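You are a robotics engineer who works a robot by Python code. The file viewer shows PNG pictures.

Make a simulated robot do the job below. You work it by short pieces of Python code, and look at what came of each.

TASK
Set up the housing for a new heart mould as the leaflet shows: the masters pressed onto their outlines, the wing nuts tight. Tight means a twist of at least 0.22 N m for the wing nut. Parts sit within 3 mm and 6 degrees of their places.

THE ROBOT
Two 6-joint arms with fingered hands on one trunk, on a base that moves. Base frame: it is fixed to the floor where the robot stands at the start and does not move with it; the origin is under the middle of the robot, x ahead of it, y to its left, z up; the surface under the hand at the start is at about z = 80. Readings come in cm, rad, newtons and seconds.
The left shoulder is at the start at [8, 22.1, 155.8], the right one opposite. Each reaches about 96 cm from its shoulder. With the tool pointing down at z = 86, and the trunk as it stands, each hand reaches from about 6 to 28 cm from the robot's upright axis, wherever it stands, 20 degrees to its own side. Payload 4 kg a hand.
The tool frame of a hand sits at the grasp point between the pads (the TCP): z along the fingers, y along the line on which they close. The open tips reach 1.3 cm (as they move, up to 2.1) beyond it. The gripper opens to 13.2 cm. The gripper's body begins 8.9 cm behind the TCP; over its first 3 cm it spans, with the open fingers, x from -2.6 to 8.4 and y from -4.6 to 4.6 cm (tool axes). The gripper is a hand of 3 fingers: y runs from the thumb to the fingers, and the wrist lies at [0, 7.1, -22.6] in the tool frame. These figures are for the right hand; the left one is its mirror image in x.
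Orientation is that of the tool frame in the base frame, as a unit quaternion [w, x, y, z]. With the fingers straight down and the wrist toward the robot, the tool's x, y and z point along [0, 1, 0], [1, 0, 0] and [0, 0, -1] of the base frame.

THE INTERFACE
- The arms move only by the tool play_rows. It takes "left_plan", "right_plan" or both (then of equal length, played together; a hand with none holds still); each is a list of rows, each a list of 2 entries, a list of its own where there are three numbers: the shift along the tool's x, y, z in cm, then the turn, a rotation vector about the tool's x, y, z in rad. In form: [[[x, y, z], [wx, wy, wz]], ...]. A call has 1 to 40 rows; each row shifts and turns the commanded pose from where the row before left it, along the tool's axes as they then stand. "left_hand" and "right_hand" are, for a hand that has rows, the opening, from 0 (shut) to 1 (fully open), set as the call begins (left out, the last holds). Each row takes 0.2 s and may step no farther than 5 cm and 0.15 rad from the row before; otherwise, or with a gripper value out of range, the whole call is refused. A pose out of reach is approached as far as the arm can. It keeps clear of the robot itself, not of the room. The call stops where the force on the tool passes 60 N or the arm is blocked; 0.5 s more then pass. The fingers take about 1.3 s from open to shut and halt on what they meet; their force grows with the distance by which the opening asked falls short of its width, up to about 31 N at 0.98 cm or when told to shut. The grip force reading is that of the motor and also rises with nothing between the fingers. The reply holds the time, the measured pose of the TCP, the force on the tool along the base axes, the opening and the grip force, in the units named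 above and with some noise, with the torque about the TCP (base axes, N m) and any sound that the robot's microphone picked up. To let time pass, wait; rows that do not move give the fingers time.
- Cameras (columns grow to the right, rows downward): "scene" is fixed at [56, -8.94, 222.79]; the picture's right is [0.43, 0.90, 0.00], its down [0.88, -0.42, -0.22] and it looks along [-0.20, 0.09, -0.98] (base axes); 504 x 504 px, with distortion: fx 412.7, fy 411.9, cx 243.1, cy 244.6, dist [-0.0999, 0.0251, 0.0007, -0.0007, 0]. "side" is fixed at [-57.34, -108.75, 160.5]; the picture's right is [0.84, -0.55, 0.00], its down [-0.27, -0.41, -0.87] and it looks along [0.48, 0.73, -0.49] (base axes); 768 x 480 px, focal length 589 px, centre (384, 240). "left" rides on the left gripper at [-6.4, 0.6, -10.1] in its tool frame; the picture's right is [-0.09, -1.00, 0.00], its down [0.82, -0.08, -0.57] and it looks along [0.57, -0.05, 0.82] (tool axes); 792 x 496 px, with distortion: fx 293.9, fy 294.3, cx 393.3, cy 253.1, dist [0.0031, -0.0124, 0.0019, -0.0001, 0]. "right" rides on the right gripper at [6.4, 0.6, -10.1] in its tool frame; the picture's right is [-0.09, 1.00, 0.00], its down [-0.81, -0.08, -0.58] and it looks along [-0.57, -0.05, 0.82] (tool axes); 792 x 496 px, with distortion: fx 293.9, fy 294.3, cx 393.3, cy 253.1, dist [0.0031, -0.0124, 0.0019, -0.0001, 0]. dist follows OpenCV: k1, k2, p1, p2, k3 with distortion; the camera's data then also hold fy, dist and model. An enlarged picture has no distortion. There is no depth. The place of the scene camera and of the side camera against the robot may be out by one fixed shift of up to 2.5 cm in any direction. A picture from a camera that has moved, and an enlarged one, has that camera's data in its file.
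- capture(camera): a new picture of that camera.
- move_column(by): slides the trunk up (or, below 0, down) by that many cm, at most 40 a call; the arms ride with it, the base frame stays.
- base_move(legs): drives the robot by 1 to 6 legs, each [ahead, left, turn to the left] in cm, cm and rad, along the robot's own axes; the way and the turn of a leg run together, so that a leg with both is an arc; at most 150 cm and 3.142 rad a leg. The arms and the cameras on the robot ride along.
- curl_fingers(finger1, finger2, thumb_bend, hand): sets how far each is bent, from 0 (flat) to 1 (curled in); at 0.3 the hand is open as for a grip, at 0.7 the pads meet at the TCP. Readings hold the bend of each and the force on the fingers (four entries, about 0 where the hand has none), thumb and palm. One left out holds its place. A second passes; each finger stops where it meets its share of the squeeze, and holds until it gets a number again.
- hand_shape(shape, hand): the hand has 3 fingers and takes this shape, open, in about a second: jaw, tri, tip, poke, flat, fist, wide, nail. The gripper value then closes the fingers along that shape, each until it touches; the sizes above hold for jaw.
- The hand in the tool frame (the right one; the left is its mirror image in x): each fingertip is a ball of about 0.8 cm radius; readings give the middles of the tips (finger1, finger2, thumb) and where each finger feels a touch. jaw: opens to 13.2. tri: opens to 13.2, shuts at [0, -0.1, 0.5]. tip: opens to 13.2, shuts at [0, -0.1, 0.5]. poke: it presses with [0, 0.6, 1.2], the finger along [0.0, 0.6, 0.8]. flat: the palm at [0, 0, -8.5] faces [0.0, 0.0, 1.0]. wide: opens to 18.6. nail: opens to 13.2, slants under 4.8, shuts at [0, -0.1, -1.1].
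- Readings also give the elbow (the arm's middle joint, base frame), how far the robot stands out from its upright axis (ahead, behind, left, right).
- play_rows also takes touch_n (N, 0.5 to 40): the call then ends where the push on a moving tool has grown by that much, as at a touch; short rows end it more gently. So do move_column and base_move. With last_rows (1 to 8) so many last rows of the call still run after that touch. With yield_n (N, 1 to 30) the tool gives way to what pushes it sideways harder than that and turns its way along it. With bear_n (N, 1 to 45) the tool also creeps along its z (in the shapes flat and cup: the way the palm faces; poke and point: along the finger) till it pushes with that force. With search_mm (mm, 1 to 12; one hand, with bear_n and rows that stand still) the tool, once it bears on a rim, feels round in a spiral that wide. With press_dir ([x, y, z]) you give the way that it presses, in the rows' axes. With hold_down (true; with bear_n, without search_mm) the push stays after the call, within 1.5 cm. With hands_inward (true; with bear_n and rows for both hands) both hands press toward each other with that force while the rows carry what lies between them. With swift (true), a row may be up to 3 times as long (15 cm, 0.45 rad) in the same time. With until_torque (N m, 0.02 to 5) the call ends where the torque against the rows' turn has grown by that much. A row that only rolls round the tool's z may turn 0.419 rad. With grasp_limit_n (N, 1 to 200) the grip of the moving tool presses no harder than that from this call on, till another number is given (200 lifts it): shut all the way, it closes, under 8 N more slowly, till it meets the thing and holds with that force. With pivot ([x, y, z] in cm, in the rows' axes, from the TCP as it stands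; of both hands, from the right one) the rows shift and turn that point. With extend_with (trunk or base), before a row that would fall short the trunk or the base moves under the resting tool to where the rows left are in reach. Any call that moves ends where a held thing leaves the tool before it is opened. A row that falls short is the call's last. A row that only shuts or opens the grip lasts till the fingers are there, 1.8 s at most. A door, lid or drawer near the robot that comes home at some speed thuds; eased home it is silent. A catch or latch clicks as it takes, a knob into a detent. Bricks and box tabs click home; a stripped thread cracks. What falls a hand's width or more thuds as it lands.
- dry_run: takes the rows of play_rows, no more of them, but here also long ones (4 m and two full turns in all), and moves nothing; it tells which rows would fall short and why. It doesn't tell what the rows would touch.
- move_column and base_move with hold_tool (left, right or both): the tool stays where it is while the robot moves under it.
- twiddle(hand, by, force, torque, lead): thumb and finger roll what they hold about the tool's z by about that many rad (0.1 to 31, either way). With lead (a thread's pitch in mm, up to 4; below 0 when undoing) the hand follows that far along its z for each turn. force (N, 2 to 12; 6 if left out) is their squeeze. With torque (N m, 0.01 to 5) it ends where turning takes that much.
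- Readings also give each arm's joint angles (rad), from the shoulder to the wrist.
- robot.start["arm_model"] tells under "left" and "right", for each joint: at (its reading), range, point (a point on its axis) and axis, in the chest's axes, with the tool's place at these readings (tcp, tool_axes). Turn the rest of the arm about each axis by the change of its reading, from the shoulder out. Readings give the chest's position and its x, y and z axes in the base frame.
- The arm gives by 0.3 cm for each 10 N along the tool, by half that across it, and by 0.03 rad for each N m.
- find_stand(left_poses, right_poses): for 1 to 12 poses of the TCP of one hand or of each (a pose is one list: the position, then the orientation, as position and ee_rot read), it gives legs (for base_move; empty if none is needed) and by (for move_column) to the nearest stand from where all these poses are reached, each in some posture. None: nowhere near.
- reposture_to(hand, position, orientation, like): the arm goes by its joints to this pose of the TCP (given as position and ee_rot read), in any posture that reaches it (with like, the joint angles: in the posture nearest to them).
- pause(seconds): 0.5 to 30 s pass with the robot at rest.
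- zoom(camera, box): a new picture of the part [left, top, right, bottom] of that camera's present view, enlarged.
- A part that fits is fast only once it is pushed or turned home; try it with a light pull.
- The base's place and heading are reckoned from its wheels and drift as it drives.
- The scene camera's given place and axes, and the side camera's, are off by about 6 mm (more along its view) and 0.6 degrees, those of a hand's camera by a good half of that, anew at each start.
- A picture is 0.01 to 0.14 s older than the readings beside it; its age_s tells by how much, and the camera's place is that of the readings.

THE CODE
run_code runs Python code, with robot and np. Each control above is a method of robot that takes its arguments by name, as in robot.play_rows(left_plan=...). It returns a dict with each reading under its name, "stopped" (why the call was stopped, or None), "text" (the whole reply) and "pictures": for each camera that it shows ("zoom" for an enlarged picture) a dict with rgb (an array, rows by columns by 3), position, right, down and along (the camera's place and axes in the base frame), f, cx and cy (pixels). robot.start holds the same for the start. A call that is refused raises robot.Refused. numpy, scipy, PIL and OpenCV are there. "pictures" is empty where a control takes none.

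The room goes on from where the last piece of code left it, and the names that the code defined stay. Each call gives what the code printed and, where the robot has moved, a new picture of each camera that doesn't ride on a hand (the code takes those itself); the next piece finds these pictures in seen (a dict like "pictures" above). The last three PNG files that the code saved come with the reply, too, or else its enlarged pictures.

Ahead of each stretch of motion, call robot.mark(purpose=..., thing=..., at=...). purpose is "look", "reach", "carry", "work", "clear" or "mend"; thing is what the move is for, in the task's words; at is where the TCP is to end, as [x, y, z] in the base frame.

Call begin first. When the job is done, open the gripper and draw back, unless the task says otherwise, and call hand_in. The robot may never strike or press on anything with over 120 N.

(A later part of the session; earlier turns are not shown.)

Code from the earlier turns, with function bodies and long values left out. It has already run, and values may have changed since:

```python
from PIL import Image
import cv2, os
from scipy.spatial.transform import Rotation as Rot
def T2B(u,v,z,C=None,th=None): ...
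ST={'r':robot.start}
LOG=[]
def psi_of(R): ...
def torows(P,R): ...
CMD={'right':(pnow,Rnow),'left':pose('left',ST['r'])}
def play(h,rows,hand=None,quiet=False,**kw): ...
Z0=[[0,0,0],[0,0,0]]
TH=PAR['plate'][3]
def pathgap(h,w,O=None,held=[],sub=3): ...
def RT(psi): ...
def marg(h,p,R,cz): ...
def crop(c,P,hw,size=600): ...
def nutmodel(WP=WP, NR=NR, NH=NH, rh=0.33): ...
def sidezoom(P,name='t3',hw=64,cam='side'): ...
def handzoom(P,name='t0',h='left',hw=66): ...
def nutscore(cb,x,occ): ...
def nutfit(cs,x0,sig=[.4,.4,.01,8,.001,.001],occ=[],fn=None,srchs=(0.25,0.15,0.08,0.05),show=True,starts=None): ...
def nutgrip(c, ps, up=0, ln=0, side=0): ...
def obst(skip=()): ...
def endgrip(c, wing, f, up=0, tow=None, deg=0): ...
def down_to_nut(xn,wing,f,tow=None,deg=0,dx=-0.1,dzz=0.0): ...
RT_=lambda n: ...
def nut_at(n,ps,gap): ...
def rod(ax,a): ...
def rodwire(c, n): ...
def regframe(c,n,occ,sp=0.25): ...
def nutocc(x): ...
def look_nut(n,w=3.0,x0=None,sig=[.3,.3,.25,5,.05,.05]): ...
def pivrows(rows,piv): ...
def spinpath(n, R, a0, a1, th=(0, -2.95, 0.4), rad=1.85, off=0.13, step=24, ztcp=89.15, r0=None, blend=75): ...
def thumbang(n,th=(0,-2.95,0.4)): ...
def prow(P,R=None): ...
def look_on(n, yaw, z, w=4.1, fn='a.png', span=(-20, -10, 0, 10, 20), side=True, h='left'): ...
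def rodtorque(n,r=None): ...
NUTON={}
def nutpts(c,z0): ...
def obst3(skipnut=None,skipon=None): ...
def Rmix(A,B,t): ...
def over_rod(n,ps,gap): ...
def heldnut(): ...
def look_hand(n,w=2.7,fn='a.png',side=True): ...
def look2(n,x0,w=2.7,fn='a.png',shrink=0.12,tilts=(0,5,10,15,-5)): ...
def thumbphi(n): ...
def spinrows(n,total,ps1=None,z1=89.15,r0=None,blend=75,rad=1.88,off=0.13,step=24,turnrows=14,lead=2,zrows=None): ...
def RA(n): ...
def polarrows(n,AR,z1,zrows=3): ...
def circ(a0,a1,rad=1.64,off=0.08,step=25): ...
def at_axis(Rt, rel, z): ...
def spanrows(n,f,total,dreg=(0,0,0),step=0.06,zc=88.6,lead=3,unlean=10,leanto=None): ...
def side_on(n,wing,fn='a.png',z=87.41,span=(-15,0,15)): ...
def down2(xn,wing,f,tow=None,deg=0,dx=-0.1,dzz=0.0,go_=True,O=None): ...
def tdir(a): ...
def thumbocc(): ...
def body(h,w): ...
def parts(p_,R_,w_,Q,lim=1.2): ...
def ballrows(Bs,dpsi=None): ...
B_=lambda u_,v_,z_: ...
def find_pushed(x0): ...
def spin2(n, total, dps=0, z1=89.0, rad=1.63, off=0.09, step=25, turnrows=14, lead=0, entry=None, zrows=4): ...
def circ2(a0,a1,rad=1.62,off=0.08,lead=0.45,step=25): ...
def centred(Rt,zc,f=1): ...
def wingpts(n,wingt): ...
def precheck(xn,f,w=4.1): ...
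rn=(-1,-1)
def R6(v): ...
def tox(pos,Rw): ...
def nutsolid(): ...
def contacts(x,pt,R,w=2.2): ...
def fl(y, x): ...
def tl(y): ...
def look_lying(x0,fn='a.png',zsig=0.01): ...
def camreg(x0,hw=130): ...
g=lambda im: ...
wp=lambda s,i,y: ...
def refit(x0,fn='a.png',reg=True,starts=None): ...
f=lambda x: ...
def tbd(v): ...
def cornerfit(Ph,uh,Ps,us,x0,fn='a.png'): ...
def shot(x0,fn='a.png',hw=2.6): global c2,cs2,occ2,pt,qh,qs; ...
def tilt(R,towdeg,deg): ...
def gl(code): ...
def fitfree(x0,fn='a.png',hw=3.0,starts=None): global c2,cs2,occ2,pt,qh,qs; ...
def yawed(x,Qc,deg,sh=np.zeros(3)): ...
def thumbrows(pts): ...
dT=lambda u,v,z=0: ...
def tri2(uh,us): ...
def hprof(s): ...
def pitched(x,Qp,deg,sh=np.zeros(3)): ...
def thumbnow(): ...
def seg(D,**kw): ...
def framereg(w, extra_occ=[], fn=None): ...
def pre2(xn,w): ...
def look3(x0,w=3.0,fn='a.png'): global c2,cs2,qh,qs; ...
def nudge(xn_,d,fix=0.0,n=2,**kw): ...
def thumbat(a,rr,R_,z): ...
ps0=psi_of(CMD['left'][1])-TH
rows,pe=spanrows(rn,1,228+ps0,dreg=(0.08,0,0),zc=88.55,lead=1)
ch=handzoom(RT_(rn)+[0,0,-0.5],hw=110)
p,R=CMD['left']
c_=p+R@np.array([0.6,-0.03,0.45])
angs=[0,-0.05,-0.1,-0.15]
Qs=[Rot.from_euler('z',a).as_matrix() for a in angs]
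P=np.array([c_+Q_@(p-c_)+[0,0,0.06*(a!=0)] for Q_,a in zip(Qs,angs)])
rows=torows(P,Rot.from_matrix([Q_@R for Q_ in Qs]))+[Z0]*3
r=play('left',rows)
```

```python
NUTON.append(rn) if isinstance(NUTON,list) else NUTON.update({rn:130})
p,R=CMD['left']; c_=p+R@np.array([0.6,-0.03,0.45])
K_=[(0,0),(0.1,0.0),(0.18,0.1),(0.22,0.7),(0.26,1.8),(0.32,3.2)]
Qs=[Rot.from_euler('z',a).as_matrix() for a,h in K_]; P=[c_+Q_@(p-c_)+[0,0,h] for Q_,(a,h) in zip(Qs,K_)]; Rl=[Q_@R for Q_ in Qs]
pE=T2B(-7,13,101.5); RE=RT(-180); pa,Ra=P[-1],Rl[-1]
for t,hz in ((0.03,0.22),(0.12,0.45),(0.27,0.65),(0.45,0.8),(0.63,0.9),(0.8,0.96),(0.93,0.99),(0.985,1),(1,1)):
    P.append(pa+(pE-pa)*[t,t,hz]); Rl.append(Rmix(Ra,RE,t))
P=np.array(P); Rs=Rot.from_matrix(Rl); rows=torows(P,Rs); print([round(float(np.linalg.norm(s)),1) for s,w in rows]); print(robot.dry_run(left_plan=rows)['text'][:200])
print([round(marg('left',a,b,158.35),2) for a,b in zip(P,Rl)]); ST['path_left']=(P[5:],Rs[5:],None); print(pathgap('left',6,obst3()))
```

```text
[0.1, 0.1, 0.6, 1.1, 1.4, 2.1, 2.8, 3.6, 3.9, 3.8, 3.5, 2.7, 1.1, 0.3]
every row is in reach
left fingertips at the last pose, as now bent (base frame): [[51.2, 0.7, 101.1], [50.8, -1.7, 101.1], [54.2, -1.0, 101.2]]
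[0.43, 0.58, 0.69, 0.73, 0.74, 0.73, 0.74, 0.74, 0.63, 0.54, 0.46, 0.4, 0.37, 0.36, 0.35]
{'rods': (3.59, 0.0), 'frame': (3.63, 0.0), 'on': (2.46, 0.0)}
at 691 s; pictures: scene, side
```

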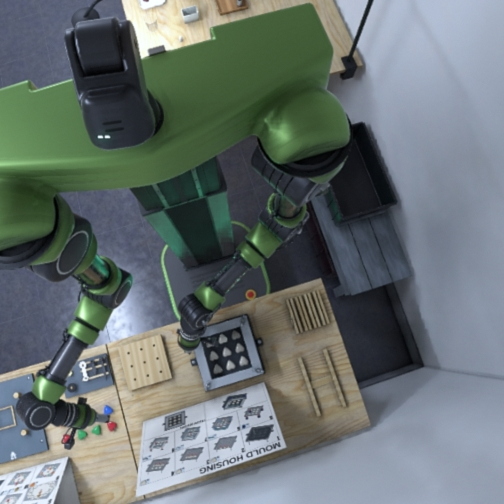

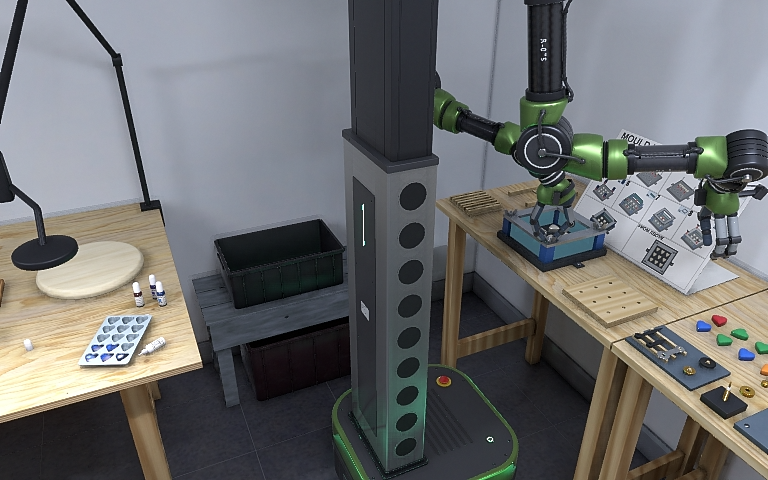

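```python
robot.mark(purpose='clear',thing='wing nut and housing',at=pE.round(1).tolist())
r=play('left',rows[:5],hand=4.1/13.2); print(r['left_finger forces'])
if not r['stopped']:
    r=play('left',rows[5:],hand=1.0)
ch=handzoom(T2B(0,0,85),hw=215); Image.fromarray(cv2.resize(g(ch['rgb']),None,fx=1.6,fy=1.6,interpolation=cv2.INTER_CUBIC)).save('a.png')
cs_=sidezoom(T2B(0,0,85),hw=70); Image.fromarray(cv2.resize(cs_['rgb'],None,fx=1.6,fy=1.6,interpolation=cv2.INTER_CUBIC)).save('b.png')
cc=sidezoom(T2B(0,0,85),name='t4',hw=50,cam='scene'); Image.fromarray(cv2.resize(cc['rgb'],None,fx=2,fy=2,interpolation=cv2.INTER_CUBIC)).save('c.png')
```

```text
t=692.3 left p=[ 48.56 -20.84  92.03] psi=150.8 zax=[-0.001 -0.003] F=[0.1, -1.4, 0.6] T=[0.0, -0.01, -0.01] w=4.12 g=0.1 cz=158.37
[0.1, 0.1, 0.0, 0.0, 0.1, 0.1]
t=694.7 left p=[ 52.53  -0.68 101.59] psi=171.1 zax=[-0.002 -0.001] F=[0.3, 0.6, 0.7] T=[0.06, 0.04, -0.02] w=13.14 g=0.1 cz=158.37
at 695 s; pictures: scene, side, a.png, b.png, c.png
```

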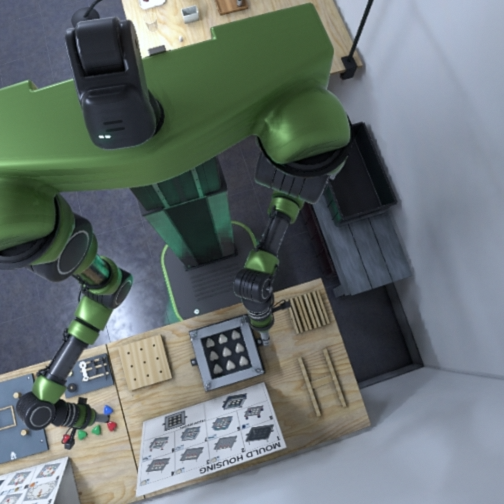

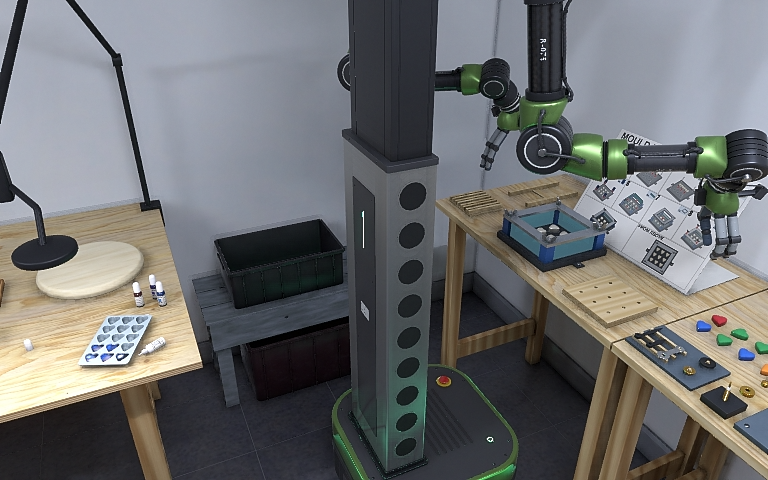

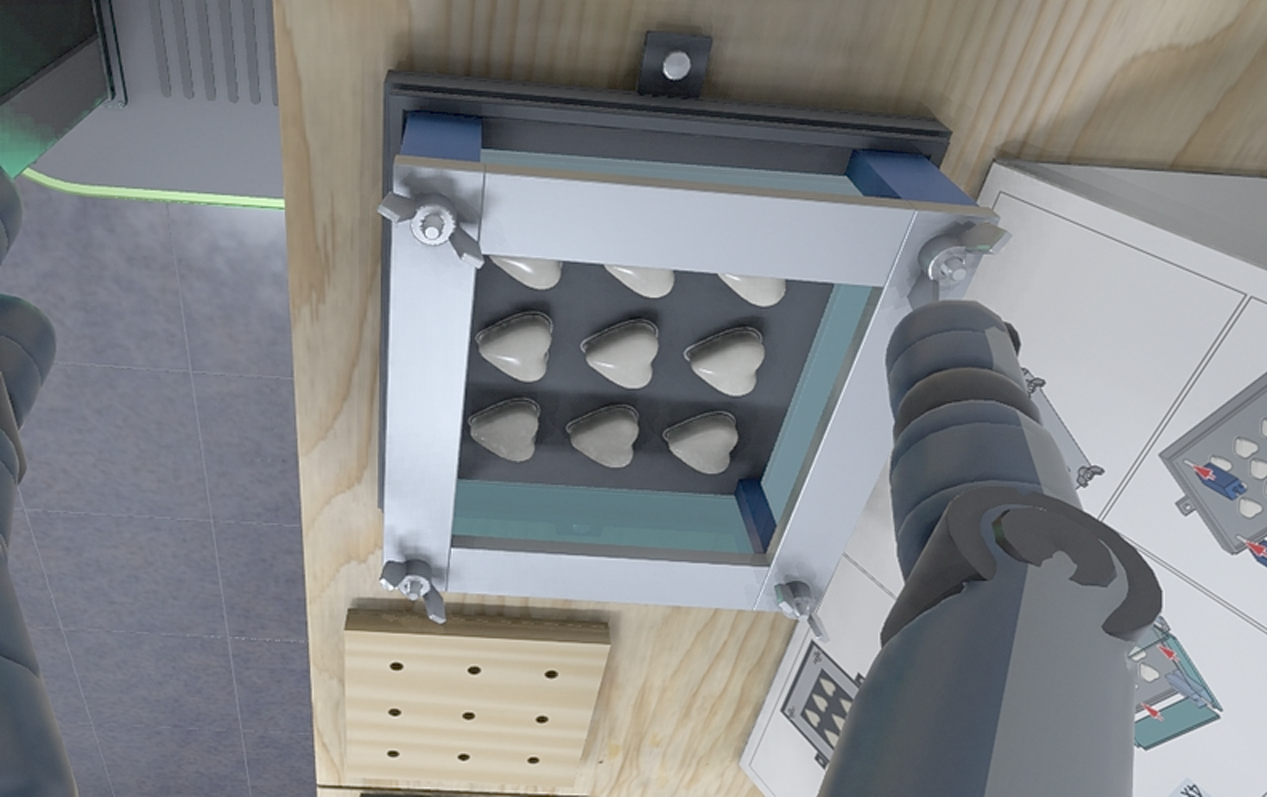

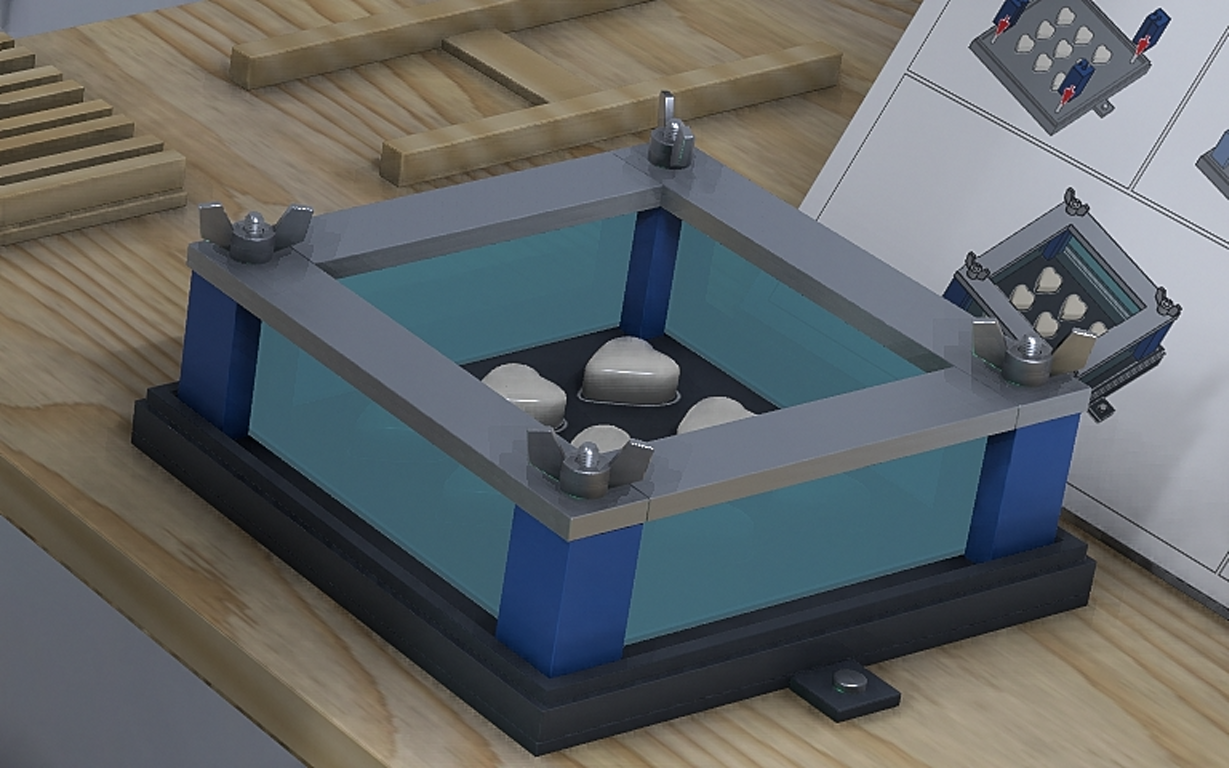

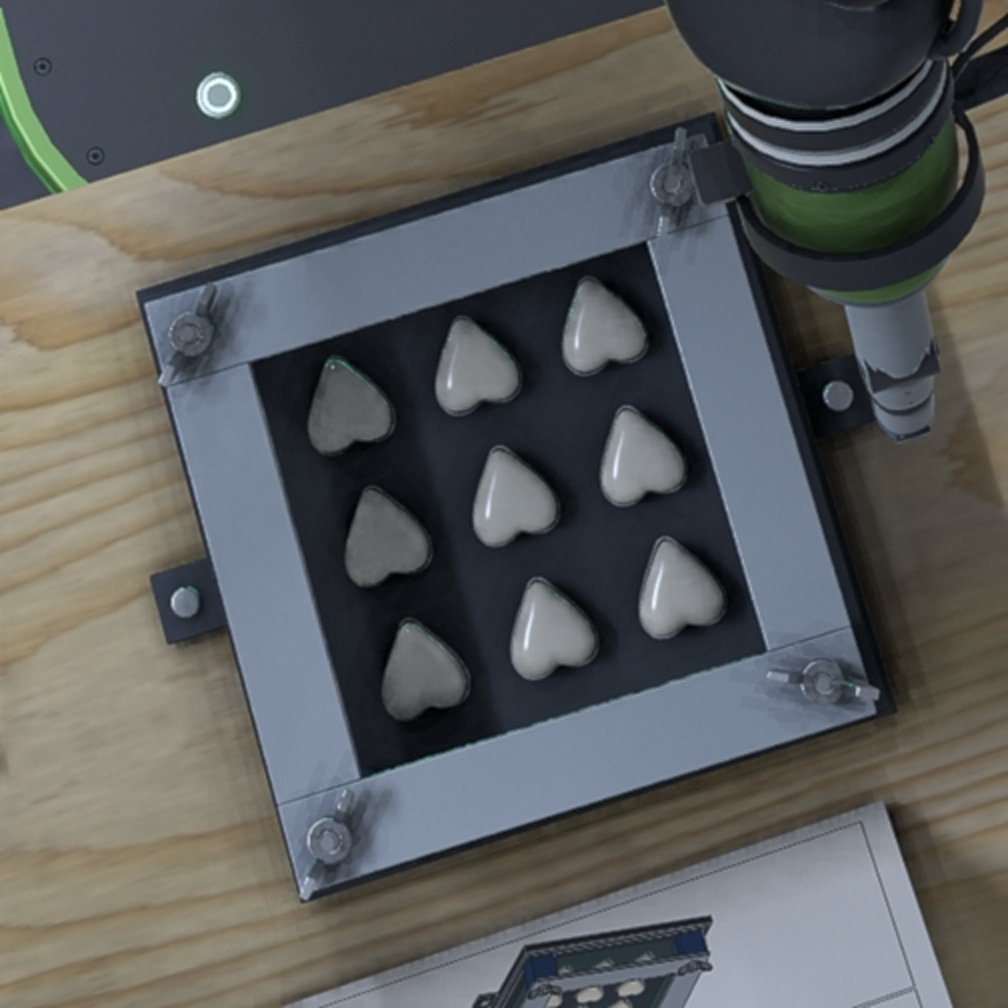

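```python
for n,w0 in (((1,-1),-40),((-1,1),-26),((1,1),60.5),((-1,-1),-44)):
    x0=np.r_[RT_(n)[:2],87.47,w0+TH,0,0]; cams=[]
    for cam,hw in (('side',16),('scene',14)):
        q=sidezoom(RT_(n)+[0,0,-0.5],name='t3',hw=hw,cam=cam); cams.append(regframe(q,n,nutocc(x0),0.15)[0])
    print(n,'was',w0,end='  '); nutfit(cams,x0,sig=[.08,.08,.1,10,.001,.001],starts=[[0,0,0,a,0,0] for a in(-8,0,8)],srchs=(0.15,0.08,0.05))
print([ (L_['t'],l) for L_ in LOG for l in L_.get('text','').split('\n') if any(k in l.lower() for k in('crack','thud','sound','heard'))][-12:])
print(max(np.linalg.norm(L_[h+'_contact_force']) for L_ in LOG for h in('left','right') if h+'_contact_force' in L_))
```

```text
(1, -1) was -40  nut [ 8.23 -8.22 87.49] yaw -42.0 tilt [-0.  0.] scores [np.float64(1.87), np.float64(1.8), np.float64(1.62)]
(-1, 1) was -26  nut [-8.2   8.19 87.47] yaw -27.3 tilt [-0.  0.] scores [np.float64(1.79), np.float64(1.79), np.float64(1.64)]
(1, 1) was 60.5  nut [ 8.2   8.23 87.44] yaw 62.8 tilt [-0.  0.] scores [np.float64(1.84), np.float64(1.8), np.float64(1.45)]
(-1, -1) was -44  nut [-8.17 -8.24 87.49] yaw -42.9 tilt [ 0. -0.] scores [np.float64(1.76), np.float64(1.65), np.float64(1.51)]
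[(24.0, 'heard: snap'), (41.8, 'heard: snap'), (60.3, 'heard: snap'), (77.3, 'heard: snap'), (93.1, 'heard: snap'), (106.8, 'heard: snap'), (122.0, 'heard: snap'), (138.9, 'heard: snap'), (153.0, 'heard: snap')]
20.274861281892903
at 695 s; pictures: 1598_zoom.png, 1599_zoom.png, 1600_zoom.png
```

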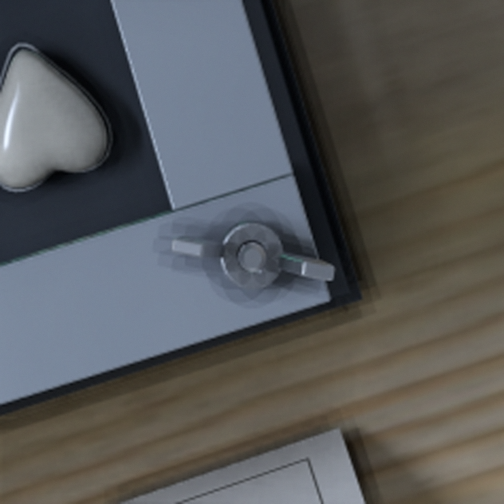

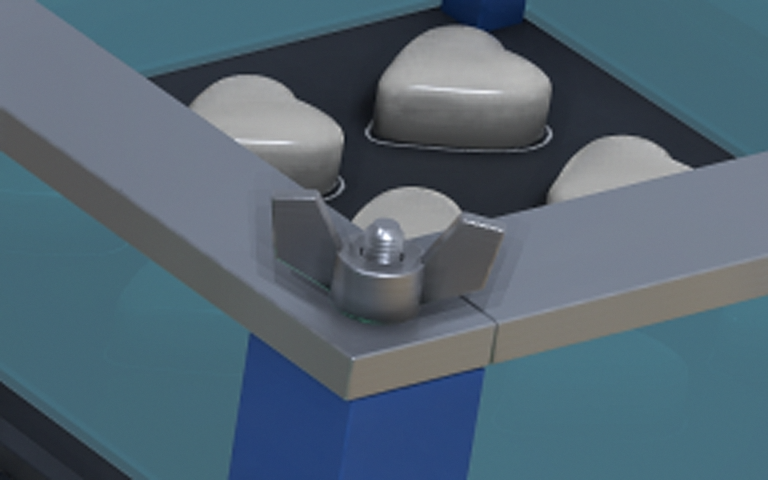

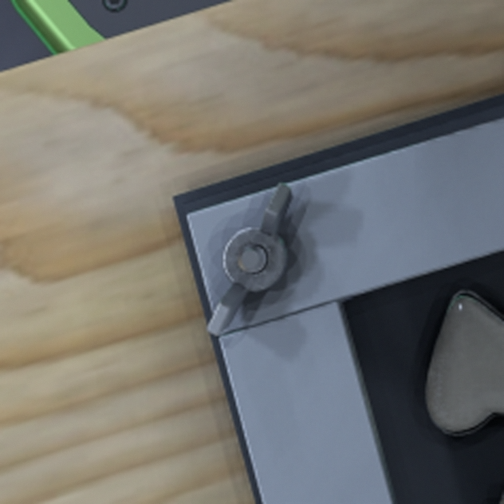

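Request:
hand_in()

```text
Handed in.
```

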